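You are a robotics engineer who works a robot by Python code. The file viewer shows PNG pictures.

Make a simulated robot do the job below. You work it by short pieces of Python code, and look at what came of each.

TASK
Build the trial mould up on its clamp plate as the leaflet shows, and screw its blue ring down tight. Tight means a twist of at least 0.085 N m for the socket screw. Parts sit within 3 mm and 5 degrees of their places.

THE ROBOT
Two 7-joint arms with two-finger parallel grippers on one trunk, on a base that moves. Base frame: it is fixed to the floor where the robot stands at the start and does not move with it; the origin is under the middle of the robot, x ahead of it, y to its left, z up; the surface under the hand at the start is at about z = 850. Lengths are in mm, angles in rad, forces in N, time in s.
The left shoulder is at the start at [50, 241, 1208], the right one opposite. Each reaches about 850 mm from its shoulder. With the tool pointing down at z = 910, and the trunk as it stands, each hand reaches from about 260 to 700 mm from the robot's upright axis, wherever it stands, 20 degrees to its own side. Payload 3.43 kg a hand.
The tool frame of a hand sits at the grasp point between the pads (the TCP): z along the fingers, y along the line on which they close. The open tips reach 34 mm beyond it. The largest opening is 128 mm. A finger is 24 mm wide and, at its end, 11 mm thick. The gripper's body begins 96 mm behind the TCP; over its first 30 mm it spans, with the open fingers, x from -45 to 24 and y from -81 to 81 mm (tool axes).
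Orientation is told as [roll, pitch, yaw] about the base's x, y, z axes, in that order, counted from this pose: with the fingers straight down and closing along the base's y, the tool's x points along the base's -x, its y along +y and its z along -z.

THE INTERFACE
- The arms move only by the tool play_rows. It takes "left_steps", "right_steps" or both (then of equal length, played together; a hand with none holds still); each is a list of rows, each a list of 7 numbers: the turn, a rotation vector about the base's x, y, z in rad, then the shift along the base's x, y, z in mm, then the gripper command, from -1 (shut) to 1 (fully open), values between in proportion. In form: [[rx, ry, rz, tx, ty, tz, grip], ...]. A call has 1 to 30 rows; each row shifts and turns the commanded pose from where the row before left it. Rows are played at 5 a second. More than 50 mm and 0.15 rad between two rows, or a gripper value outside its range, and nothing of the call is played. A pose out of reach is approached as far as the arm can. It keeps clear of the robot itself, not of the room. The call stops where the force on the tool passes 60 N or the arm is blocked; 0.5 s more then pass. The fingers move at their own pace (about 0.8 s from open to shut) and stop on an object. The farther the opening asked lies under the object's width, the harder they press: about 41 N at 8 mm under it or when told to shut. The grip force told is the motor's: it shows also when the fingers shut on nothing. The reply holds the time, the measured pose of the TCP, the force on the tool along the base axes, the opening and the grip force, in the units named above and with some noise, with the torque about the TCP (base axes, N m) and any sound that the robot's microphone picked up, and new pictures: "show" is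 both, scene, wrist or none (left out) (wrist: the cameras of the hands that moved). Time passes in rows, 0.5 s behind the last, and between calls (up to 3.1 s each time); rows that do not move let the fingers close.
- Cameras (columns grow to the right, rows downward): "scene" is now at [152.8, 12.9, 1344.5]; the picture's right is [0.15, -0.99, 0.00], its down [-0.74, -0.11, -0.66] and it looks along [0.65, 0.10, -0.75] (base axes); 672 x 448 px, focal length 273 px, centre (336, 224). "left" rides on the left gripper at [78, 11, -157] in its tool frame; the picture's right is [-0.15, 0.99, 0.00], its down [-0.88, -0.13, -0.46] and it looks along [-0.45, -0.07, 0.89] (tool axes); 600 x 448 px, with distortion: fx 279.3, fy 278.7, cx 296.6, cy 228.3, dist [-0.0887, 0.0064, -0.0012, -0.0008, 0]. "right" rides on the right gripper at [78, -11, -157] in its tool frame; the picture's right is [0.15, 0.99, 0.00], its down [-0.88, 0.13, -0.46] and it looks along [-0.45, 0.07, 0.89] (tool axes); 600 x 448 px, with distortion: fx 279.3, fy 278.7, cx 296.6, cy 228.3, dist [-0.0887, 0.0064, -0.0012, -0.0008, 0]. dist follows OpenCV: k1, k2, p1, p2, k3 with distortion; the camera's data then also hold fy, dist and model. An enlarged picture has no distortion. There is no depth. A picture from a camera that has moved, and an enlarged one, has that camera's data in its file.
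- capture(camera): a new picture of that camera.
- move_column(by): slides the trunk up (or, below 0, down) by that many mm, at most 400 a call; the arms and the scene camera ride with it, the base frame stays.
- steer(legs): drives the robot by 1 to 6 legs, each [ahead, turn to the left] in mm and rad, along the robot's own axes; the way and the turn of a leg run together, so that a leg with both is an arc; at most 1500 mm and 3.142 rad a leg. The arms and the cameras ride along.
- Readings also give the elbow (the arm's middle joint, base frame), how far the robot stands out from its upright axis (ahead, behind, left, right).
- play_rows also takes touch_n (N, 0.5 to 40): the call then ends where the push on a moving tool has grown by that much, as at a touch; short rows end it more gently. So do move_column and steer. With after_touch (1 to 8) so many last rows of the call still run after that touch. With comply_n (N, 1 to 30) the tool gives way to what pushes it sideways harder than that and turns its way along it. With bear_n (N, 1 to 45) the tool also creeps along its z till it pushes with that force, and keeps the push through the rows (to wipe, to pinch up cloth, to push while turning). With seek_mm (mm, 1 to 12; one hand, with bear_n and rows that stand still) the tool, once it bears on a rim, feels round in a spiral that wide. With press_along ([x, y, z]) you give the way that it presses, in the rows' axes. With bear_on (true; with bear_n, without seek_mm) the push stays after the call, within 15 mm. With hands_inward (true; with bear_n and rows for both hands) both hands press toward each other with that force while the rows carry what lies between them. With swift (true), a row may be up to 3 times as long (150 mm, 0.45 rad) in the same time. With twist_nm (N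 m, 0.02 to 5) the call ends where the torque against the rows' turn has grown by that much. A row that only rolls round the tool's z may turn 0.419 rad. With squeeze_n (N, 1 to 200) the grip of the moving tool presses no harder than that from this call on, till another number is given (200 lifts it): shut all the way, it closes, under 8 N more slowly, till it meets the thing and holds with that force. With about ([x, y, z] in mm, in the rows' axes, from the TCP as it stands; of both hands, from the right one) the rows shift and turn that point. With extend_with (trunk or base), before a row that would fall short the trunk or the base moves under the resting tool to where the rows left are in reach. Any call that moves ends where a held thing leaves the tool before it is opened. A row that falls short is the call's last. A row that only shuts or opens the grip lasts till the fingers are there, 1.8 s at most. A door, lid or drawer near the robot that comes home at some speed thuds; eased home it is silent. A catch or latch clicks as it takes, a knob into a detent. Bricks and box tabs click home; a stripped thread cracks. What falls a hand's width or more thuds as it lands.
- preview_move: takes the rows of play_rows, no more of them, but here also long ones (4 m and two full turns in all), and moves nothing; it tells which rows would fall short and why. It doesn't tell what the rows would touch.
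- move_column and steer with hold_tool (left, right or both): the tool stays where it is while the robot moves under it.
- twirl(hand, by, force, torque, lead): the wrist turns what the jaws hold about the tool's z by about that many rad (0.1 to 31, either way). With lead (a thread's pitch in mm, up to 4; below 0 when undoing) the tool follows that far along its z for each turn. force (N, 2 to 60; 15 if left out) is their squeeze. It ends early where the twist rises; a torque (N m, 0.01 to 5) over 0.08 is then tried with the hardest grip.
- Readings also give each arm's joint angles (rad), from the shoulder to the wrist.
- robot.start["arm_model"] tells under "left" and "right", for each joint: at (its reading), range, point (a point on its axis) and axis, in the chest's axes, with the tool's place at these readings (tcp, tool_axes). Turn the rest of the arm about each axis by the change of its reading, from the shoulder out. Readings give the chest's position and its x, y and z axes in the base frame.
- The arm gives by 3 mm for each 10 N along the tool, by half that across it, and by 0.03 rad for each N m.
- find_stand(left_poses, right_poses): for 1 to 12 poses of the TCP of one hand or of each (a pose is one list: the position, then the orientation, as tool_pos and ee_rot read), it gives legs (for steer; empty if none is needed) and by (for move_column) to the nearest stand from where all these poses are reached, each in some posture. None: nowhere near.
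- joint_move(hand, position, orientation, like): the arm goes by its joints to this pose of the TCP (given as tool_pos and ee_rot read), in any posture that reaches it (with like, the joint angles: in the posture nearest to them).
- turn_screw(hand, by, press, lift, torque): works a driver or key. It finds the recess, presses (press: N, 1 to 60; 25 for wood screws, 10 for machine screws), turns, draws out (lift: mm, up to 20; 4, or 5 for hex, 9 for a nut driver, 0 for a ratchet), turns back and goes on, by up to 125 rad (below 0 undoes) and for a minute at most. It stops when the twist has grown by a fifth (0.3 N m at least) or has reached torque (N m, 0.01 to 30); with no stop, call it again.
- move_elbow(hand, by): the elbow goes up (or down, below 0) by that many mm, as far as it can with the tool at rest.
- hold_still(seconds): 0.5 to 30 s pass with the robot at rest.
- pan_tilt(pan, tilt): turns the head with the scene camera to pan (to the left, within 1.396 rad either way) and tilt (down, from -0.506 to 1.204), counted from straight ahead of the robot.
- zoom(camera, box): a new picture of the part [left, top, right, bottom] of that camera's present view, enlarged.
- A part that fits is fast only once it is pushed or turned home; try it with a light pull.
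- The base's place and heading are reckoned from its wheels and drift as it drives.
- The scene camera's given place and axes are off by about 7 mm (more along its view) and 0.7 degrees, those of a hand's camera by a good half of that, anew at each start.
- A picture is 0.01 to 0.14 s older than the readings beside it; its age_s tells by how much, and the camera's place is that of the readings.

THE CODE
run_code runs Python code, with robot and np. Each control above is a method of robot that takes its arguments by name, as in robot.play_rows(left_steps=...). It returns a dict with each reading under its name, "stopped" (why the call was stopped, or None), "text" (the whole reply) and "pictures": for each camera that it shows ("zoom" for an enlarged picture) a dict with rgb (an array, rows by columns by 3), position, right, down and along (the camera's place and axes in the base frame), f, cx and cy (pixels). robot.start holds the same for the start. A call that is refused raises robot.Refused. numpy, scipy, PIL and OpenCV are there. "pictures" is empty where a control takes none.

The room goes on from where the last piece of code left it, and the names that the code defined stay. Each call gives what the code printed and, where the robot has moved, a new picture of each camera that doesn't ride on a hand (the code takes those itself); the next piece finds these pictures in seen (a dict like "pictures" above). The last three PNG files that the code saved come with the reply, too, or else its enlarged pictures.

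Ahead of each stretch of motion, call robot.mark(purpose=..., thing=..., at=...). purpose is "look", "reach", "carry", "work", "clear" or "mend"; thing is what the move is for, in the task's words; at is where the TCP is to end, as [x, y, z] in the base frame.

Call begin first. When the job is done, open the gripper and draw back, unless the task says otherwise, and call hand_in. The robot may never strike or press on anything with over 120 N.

Request:
begin()

```text
The code runs in /workdir/runs/start0.
t: 0.0
left_tool_pos: [386.7, 212.3, 1162.7]
left_ee_rot: [-0.001, -0.001, 0.002]
left_wrist_force: [0.0, -0.7, -0.1]
left_ft_torque: [0.01, 0.0, 0.01]
left_grip_width: 128.0
left_finger_force: 0.1
left_joint angles: [2.018, 0.85, -1.485, 1.897, 2.0, -1.862, 1.126]
left_elbow: [247.4, 459.0, 1301.8]
right_tool_pos: [425.5, -112.6, 1109.2]
right_ee_rot: [0.0, 0.0, 0.0]
right_wrist_force: [0.6, -0.2, 0.4]
right_ft_torque: [0.0, 0.0, 0.02]
right_grip_width: 128.0
right_finger_force: 0.0
right_joint angles: [1.798, 0.539, -1.414, 1.756, 1.817, -1.799, 1.26]
right_elbow: [316.3, -381.7, 1275.4]
trunk travel left (down, up): [-379.0, 22.0]
robot x, y, heading: [-3.7, -1.5, -0.0]
stands out: [471.0, 280.0, 523.0, 446.0]
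chest position: [-0.3, -0.5, 1207.0]
chest axes: [[1.0, 0.0, 0.0], [0.0, 1.0, 0.0], [0.0, 0.0, 1.0]]
head pan, tilt: [0.154, 0.846]
at 0 s; pictures: scene
```

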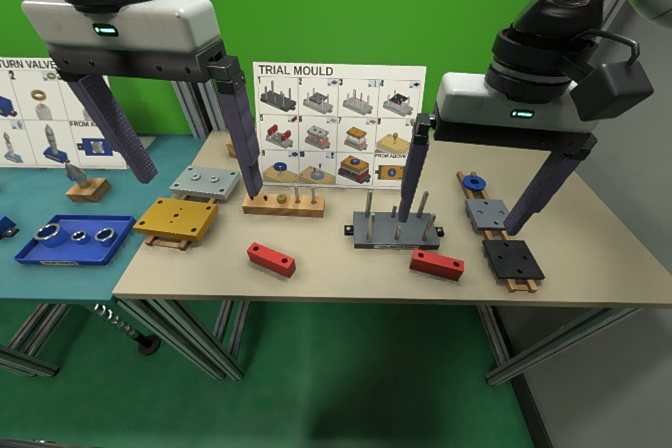

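```python
from PIL import Image
def save(p,name,scale=1):
    im=Image.fromarray(p['rgb'].astype(np.uint8))
    if scale!=1: im=im.resize((int(im.width*scale),int(im.height*scale)),Image.LANCZOS)
    im.save(name)
r=robot.zoom(camera='scene',box=[245,55,435,195])
print(r['text'])
z=r['pictures']['zoom'];print({k:(v if k!='rgb' else v.shape) for k,v in z.items()})
save(z,'a.png',2)
print(robot.start.keys()); print(robot.start['arm_model'])
```

```text
3.20 times; it has an f, cx and cy of its own
{'position': array([ 152.8,   12.9, 1344.5]), 'right': array([ 0.153 , -0.9882,  0.    ]), 'down': array([-0.7402, -0.1146, -0.6626]), 'along': array([ 0.6548,  0.1014, -0.749 ]), 'f': 874.6, 'cx': 323.2, 'cy': 540.8, 'age_s': 0.028, 'rgb': (448, 672, 3)}
dict_keys(['stopped', 'text', 't', 'left_tool_pos', 'left_ee_rot', 'left_wrist_force', 'left_ft_torque', 'left_grip_width', 'left_finger_force', 'left_joint angles', 'left_elbow', 'right_tool_pos', 'right_ee_rot', 'right_wrist_force', 'right_ft_torque', 'right_grip_width', 'right_finger_force', 'right_joint angles', 'right_elbow', 'trunk travel left (down, up)', 'robot x, y, heading', 'stands out', 'chest position', 'chest axes', 'head pan, tilt', 'pictures', 'arm_model'])
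{'left': {'at': [2.01778, 0.84928, -1.48458, 1.89647, 2.00067, -1.86244, 1.12661], 'range': [[-1.15192, 2.96706], [-0.40143, 2.56563], [-2.56563, 2.56563], [0.03491, 2.51327], [-2.86234, 2.86234], [-2.00713, 2.00713], [-3.00197, 3.00197]], 'point': [[50.0, 176.7, 0.0], [50.0, 241.1, 0.0], [105.4, 311.0, 26.6], [247.4, 460.7, 96.5], [302.4, 387.8, 132.2], [386.7, 211.6, 191.1], [386.7, 211.6, 136.1]], 'axis': [[0.0, -1.0, 0.0], [-0.4322, 0.0, 0.9018], [-0.5957, -0.7508, -0.2855], [0.489, -0.0569, -0.8704], [-0.4131, 0.8638, -0.2886], [-0.9022, -0.4314, 0.0002], [-0.0003, 0.0011, 1.0]], 'slides': [False, False, False, False, False, False, False], 'tcp': [386.8, 211.4, -44.9], 'tool_axes': [[-1.0, -0.0018, -0.0003], [-0.0018, 1.0, -0.0011], [0.0003, -0.0011, -1.0]]}, 'right': {'at': [1.79682, 0.54018, -1.41337, 1.75598, 1.81759, -1.79961, 1.25978], 'range': [[-1.15192, 2.96706], [-0.40143, 2.56563], [-2.56563, 2.56563], [0.03491, 2.51327], [-2.86234, 2.86234], [-2.00713, 2.00713], [-3.00197, 3.00197]], 'point': [[50.0, -176.8, 0.0], [50.0, -241.2, 0.0], [127.7, -289.0, 17.9], [318.3, -383.6, 64.9], [365.0, -301.6, 91.5], [425.9, -112.5, 137.7], [425.9, -112.5, 82.7]], 'axis': [[0.0, -1.0, 0.0], [0.2241, 0.0, -0.9746], [0.8358, -0.5142, 0.1922], [-0.3, -0.1345, 0.9444], [0.2981, 0.9272, 0.2268], [0.952, -0.3061, 0.0], [0.0, 0.0, -1.0]], 'slides': [False, False, False, False, False, False, False], 'tcp': [425.9, -112.5, -98.3], 'tool_axes': [[-1.0, 0.0001, 0.0], [0.0001, 1.0, 0.0], [0.0, 0.0, -1.0]]}}
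at 0 s; pictures: a.png
```

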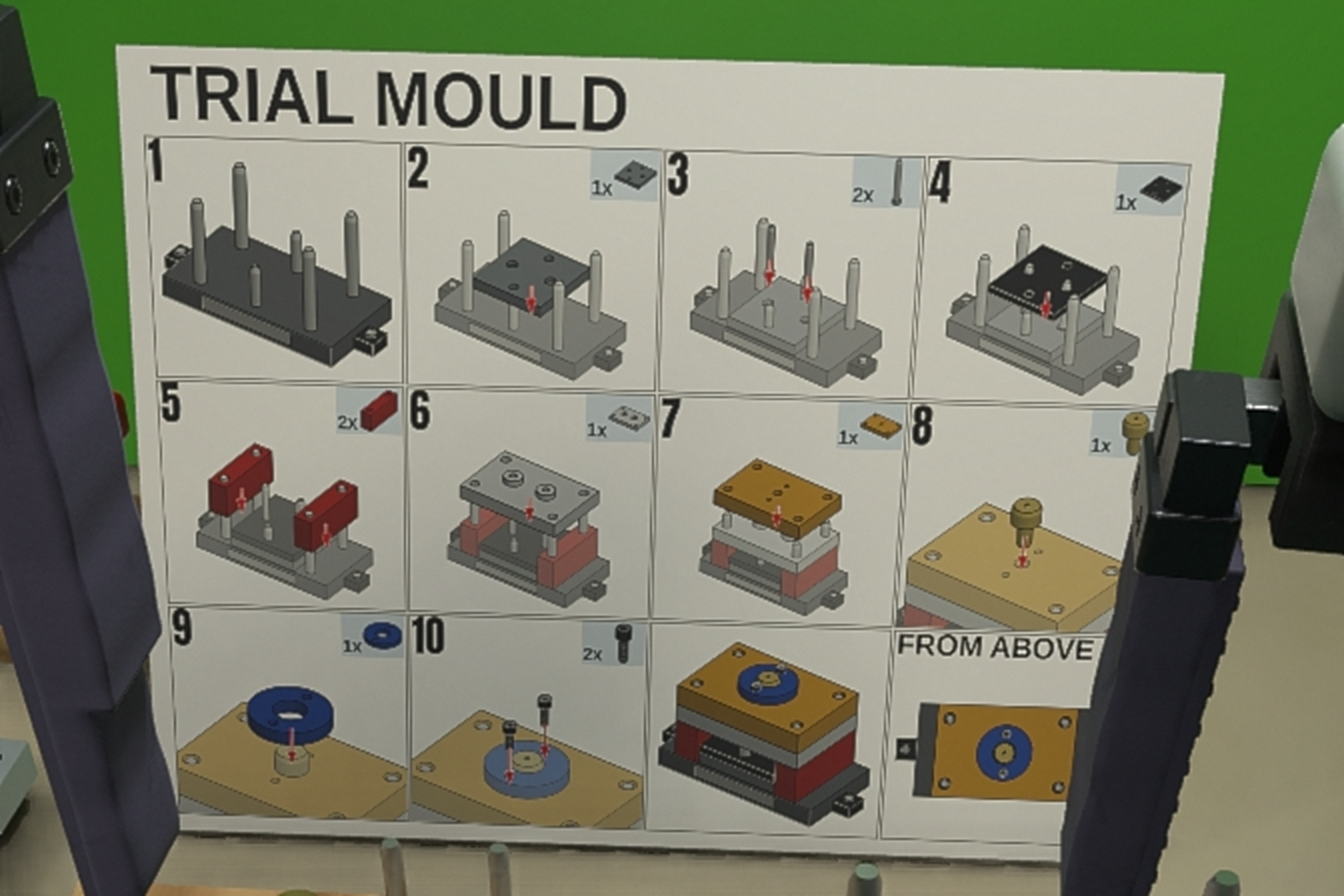

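```python
def Z(cam,box,name=None,scale=2):
    r=robot.zoom(camera=cam,box=box); z=r['pictures']['zoom']
    if name: save(z,name,scale)
    return z
Z('scene',[256,75,342,118],'a.png');Z('scene',[338,75,424,120],'b.png');Z('scene',[256,112,342,155],'c.png')
```

```text
at 0 s; pictures: a.png, b.png, c.png
```

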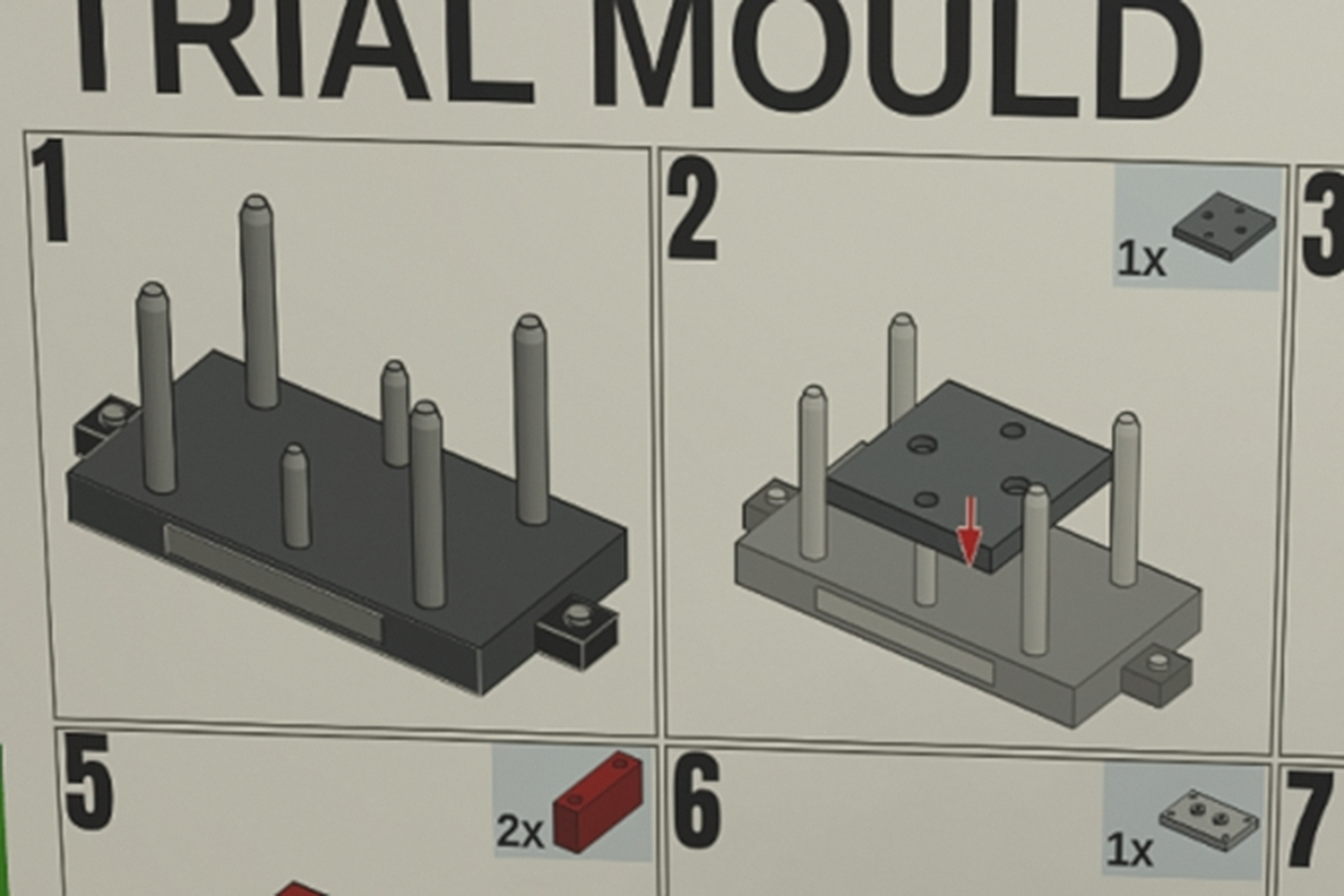

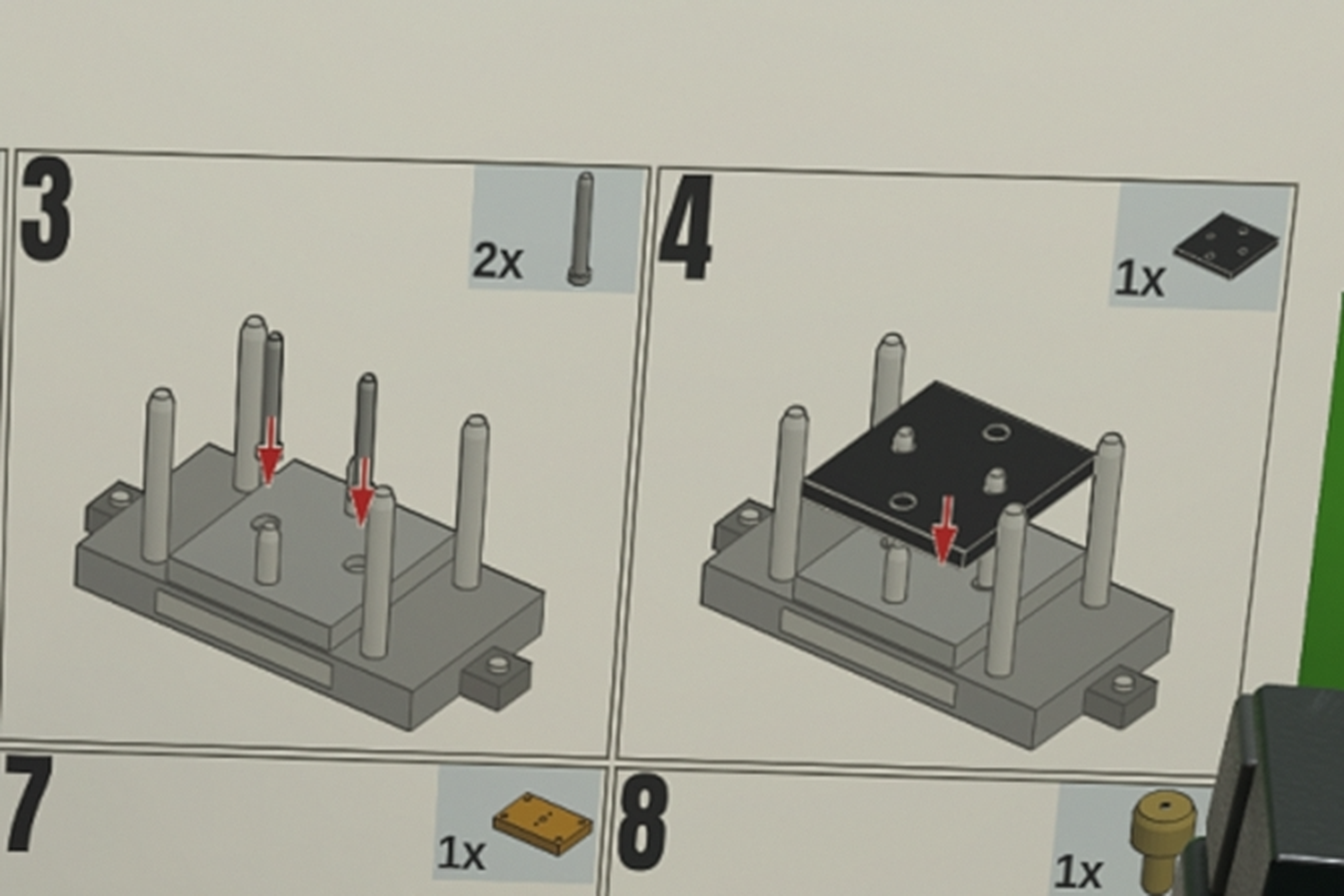

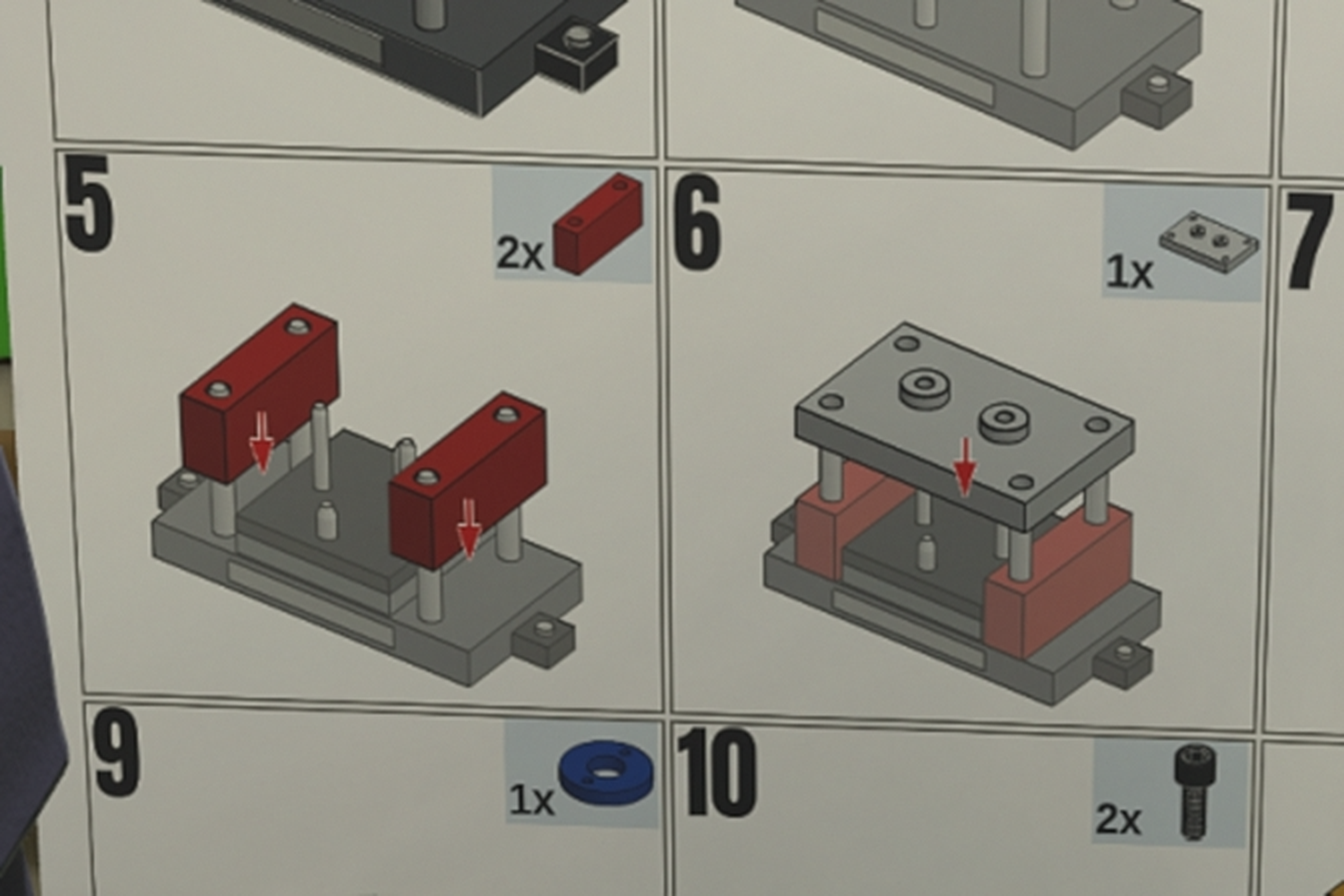

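```python
Z('scene',[338,112,424,157],'a.png');Z('scene',[256,146,342,190],'b.png');Z('scene',[332,146,418,192],'c.png')
```

```text
at 0 s; pictures: a.png, b.png, c.png
```

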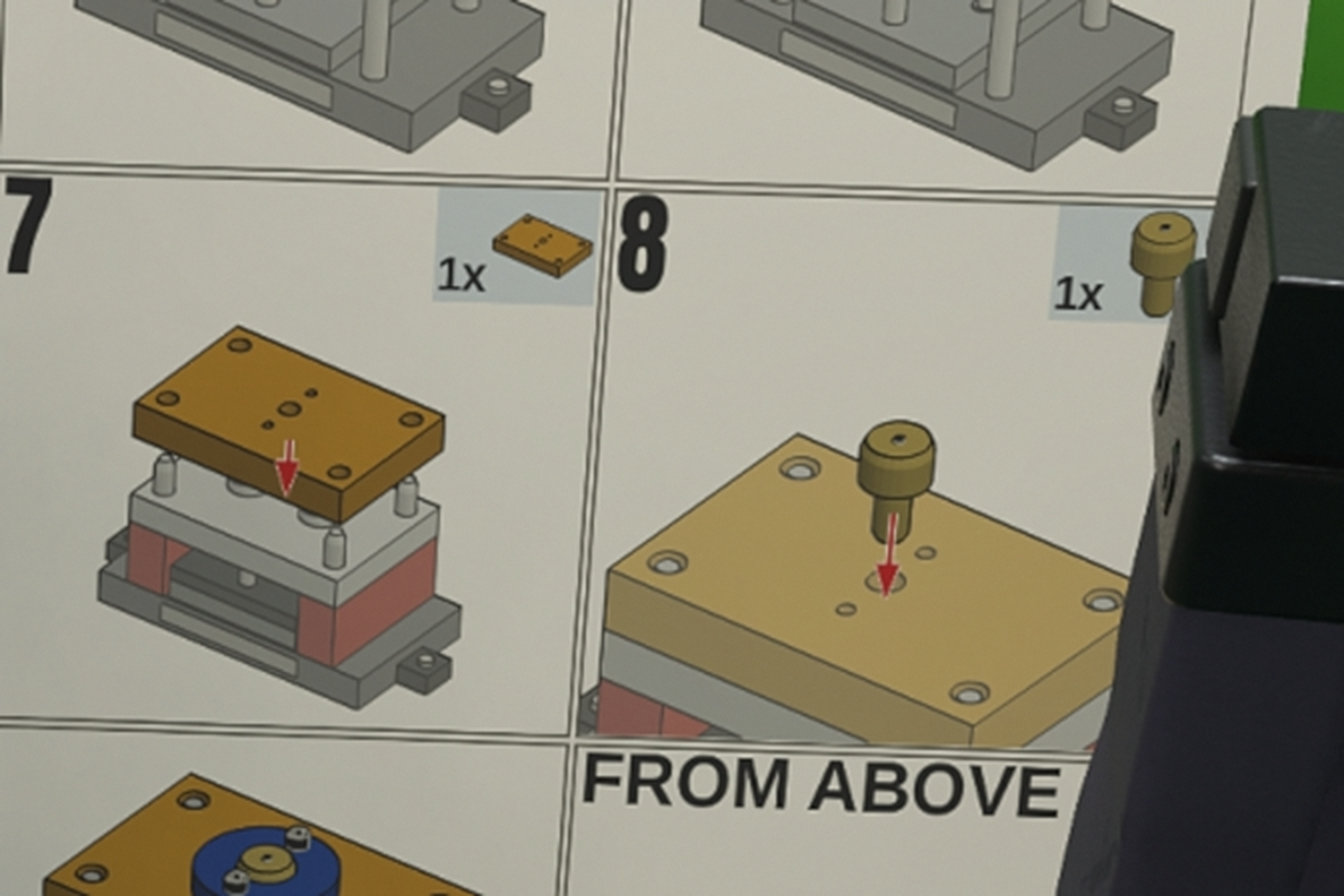

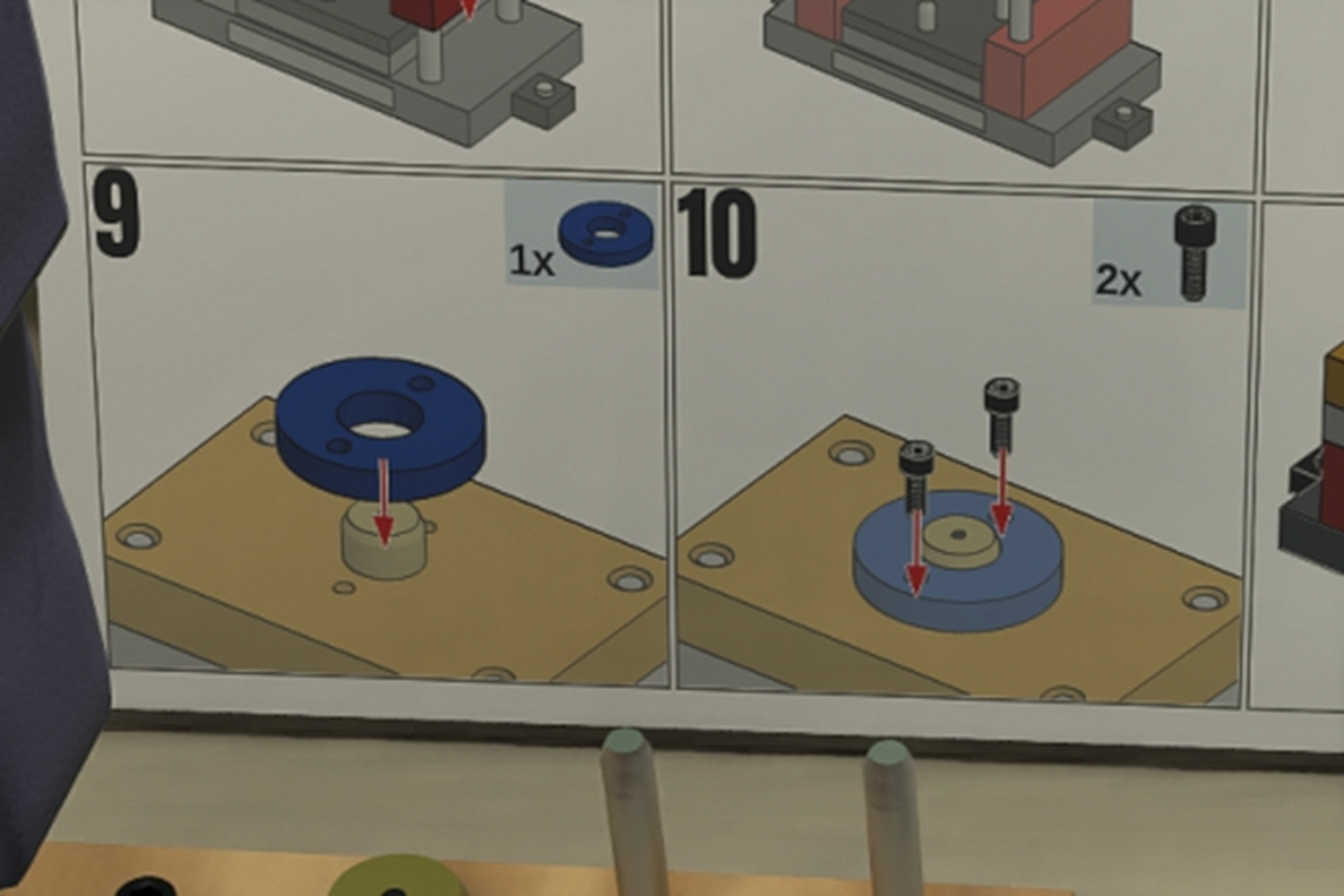

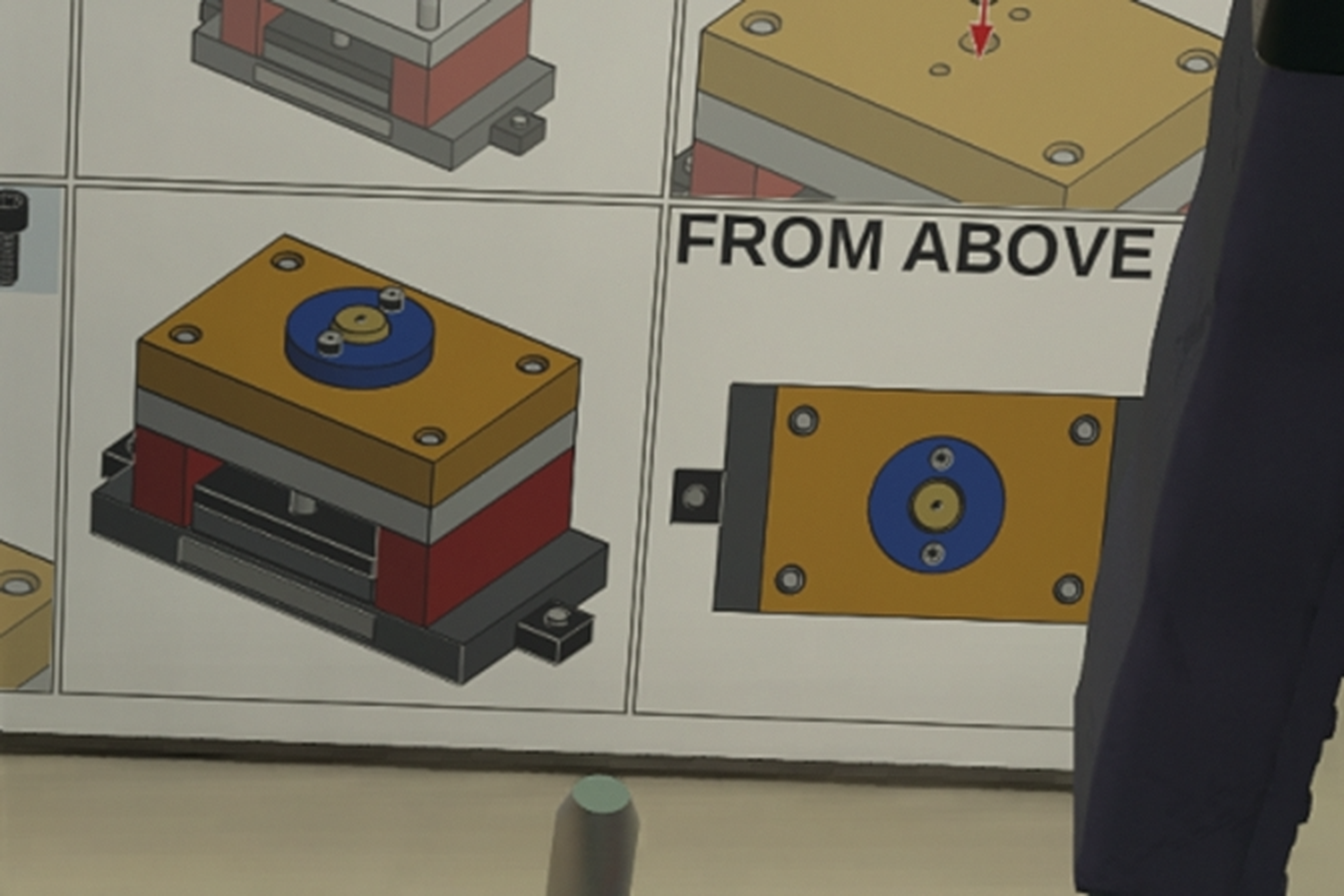

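```python
Z('scene',[120,150,260,260],'a.png');Z('scene',[225,175,345,285],'b.png');Z('scene',[335,175,475,290],'c.png')
```

```text
at 0 s; pictures: a.png, b.png, c.png
```

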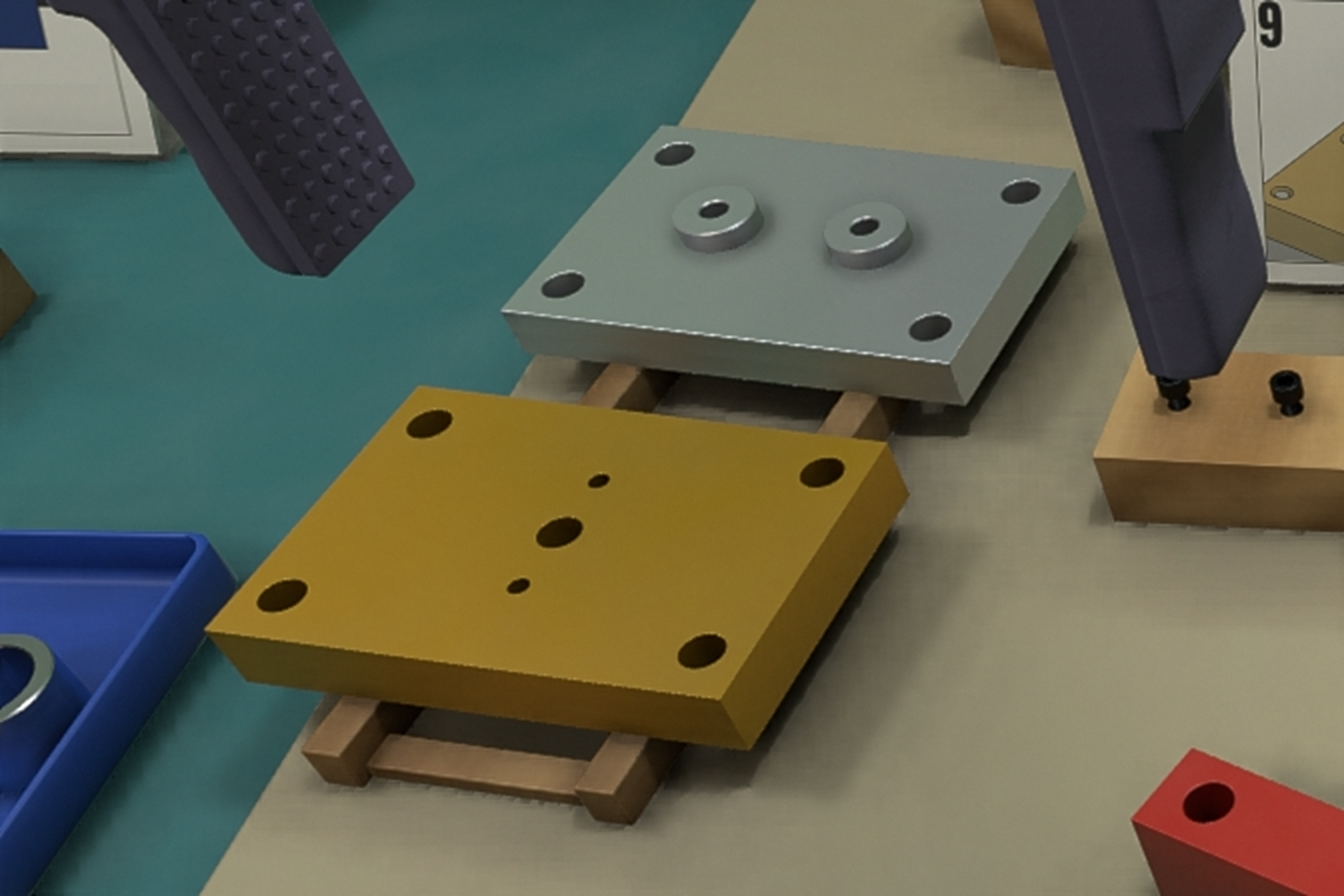

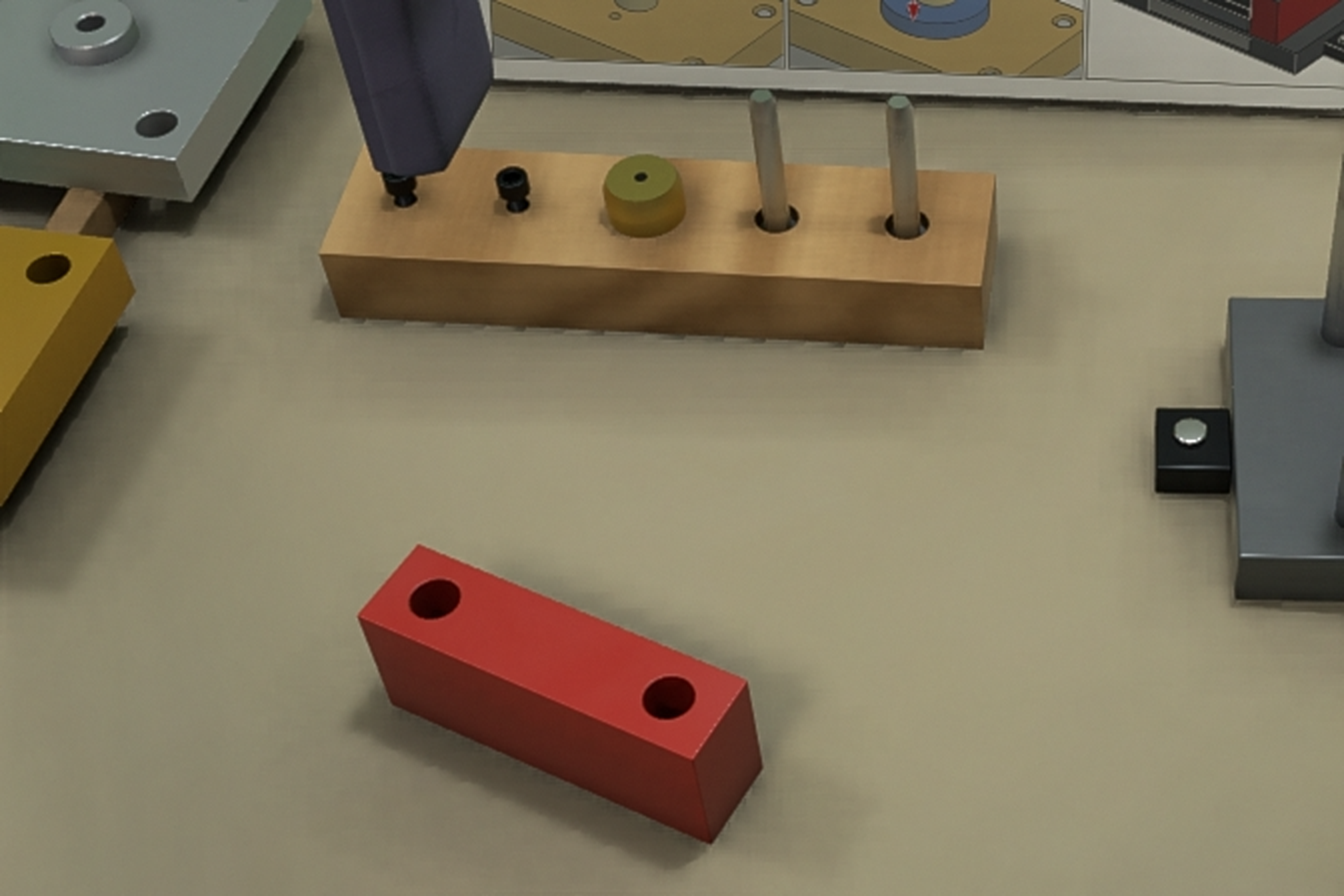

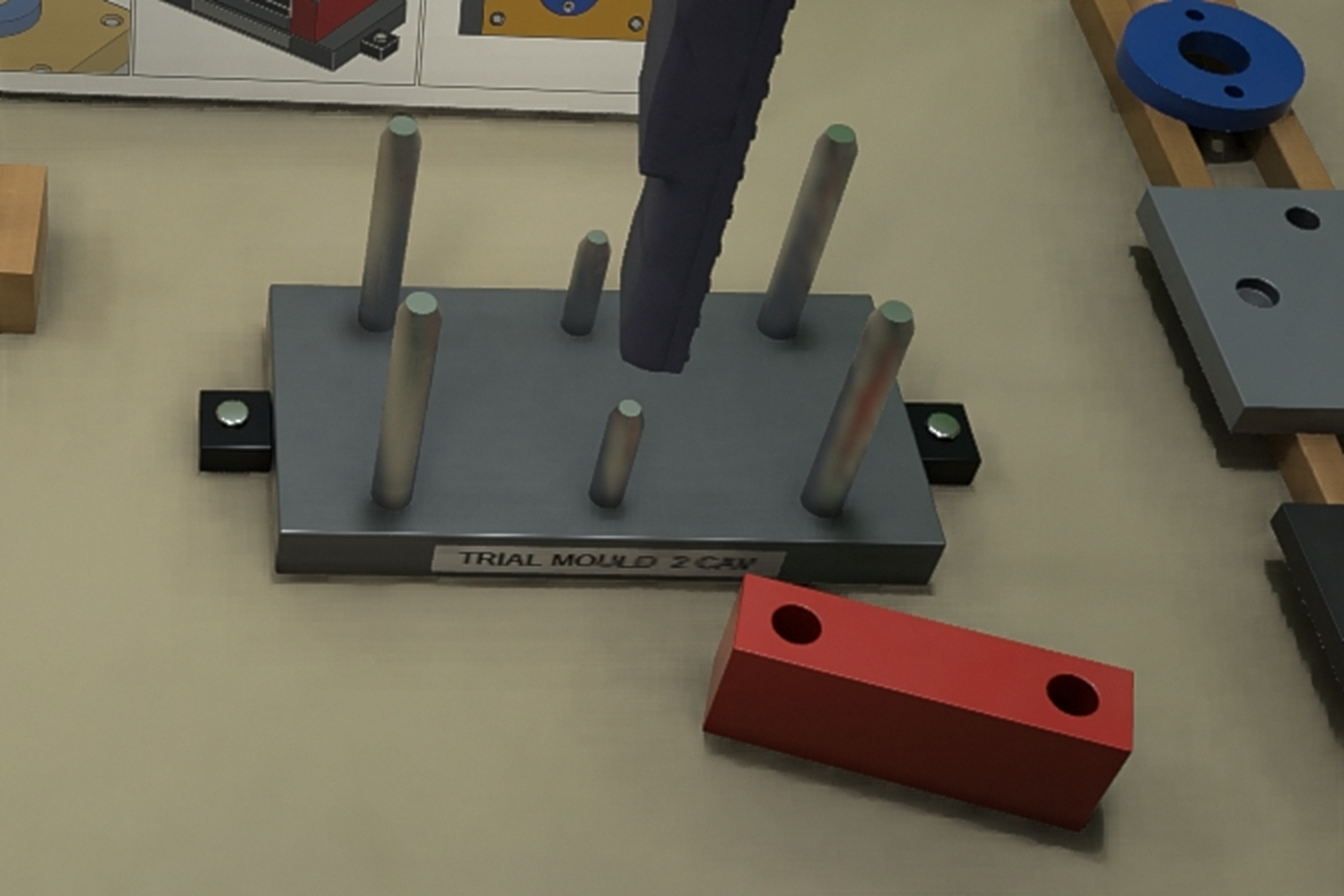

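```python
Z('scene',[430,160,590,300],'a.png')
for c,n in (('left','b.png'),('right','c.png')):
    r=robot.capture(camera=c); p=r['pictures'][c]; save(p,n,2); print({k:(v if k!='rgb' else v.shape) for k,v in p.items()})
```

```text
{'position': array([ 309.6,  222.9, 1319.7]), 'right': array([ 0.1447,  0.9895, -0.0013]), 'down': array([ 0.8808, -0.1282,  0.4558]), 'along': array([ 0.4508, -0.0671, -0.8901]), 'f': 279.3, 'cx': 296.6, 'cy': 228.3, 'fy': 278.7, 'dist': array([-0.0887,  0.0064, -0.0012, -0.0008,  0.    ]), 'model': 'radial', 'age_s': 0.026, 'rgb': (448, 600, 3)}
{'position': array([ 349.4, -123.5, 1266.9]), 'right': array([-1.462e-01,  9.892e-01,  7.000e-04]), 'down': array([0.8805, 0.1298, 0.4559]), 'along': array([ 0.4509,  0.0672, -0.8901]), 'f': 279.3, 'cx': 296.6, 'cy': 228.3, 'fy': 278.7, 'dist': array([-0.0887,  0.0064, -0.0012, -0.0008,  0.    ]), 'model': 'radial', 'age_s': 0.043, 'rgb': (448, 600, 3)}
at 0 s; pictures: a.png, b.png, c.png
```

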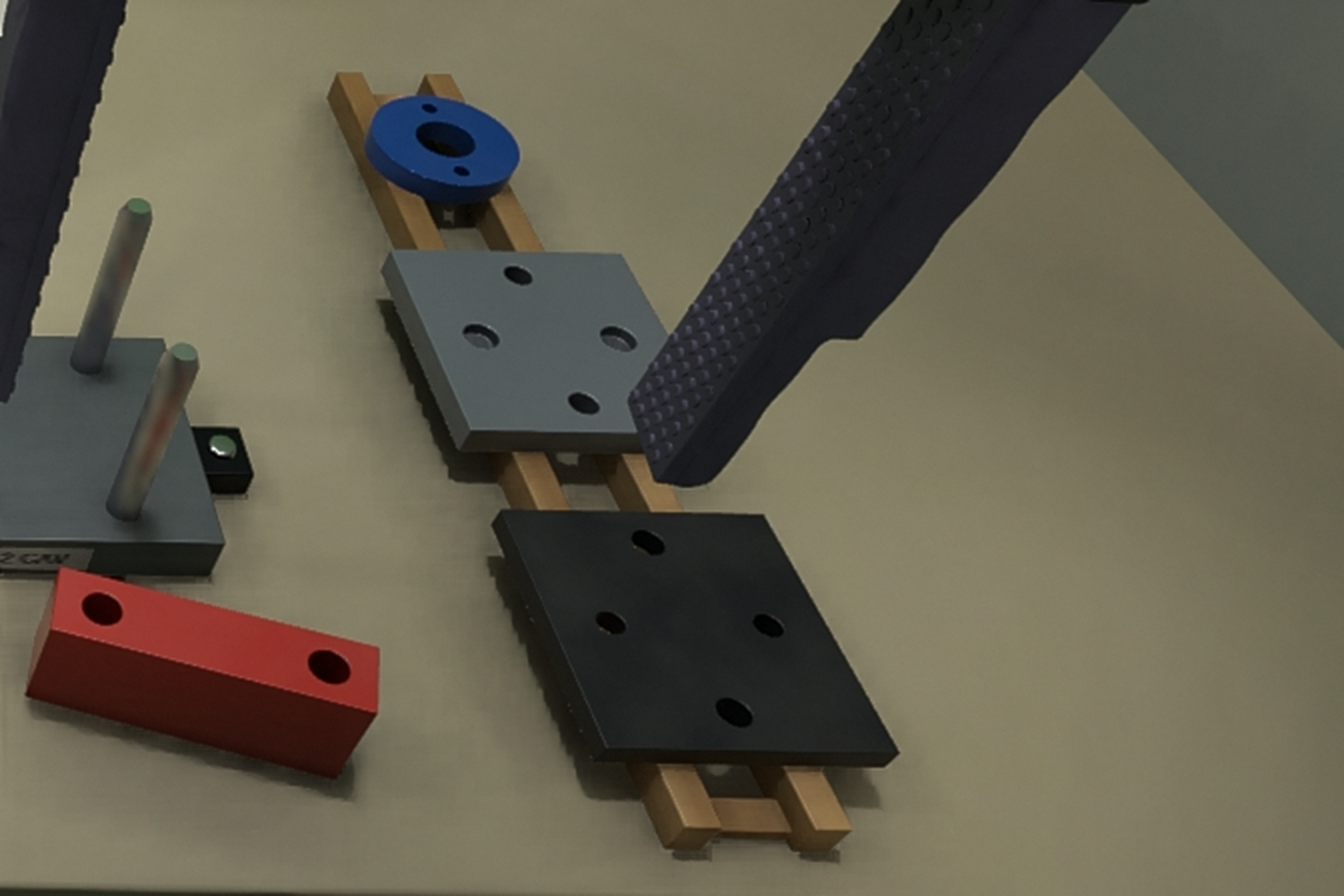

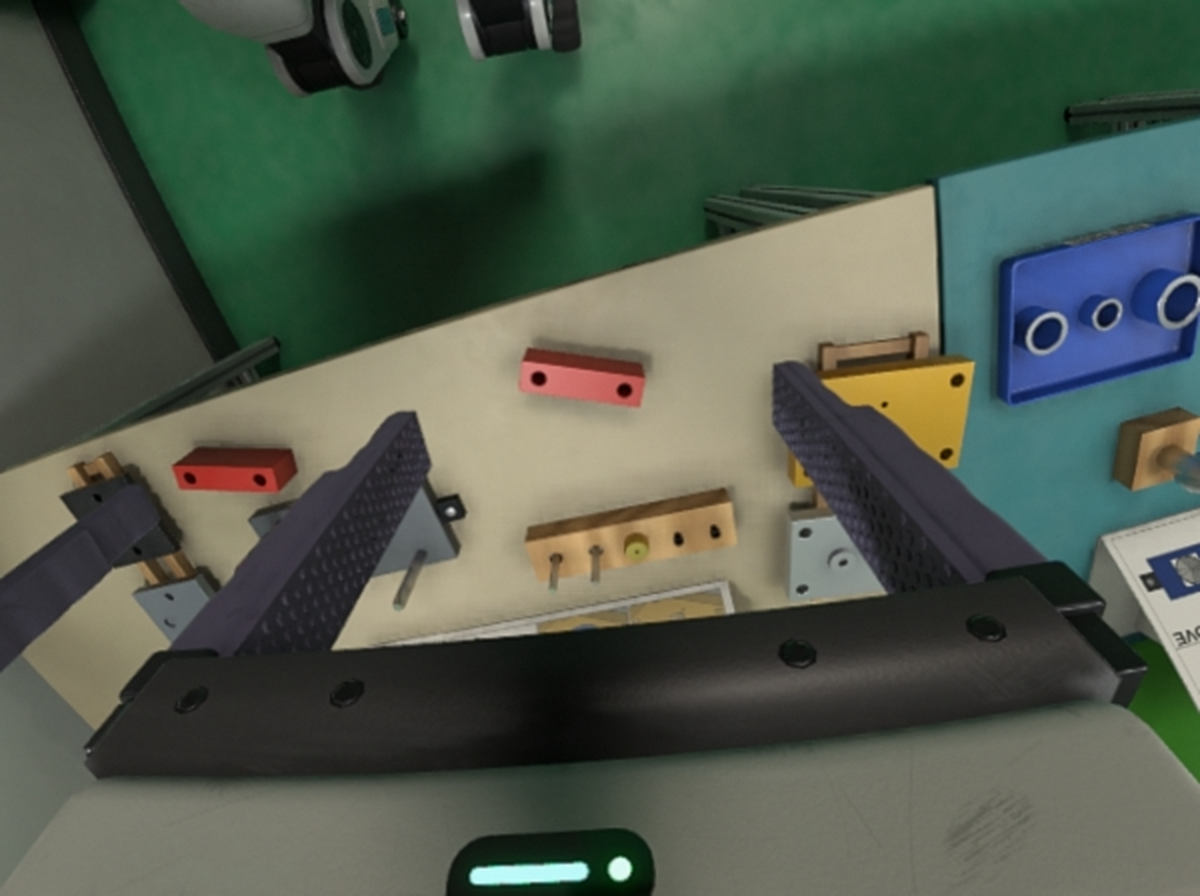

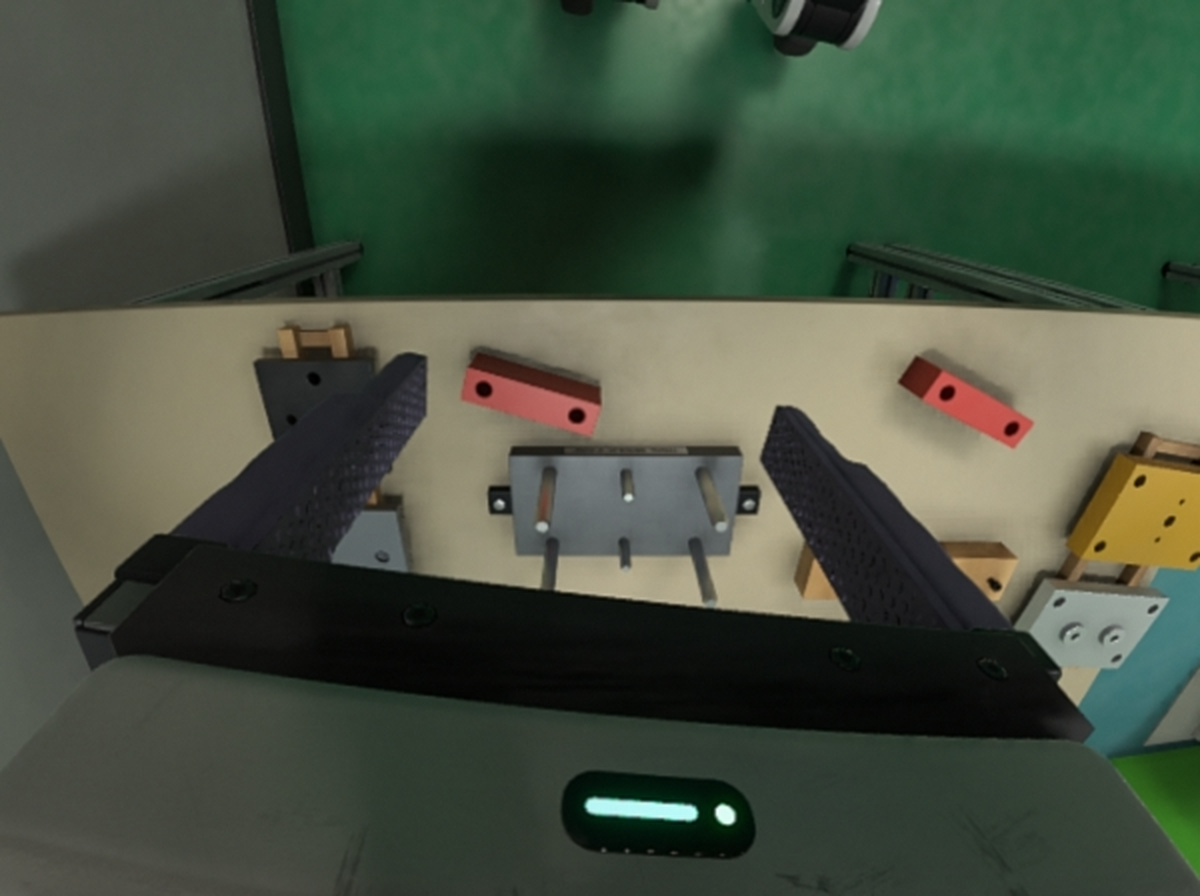

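```python
Z('scene',[190,95,290,175],'a.png');Z('left',[240,220,400,330],'b.png');Z('right',[230,200,400,310],'c.png')
save(robot.start['pictures']['scene'],'s0.png',2)
```

```text
at 0 s; pictures: b.png, c.png, s0.png
```

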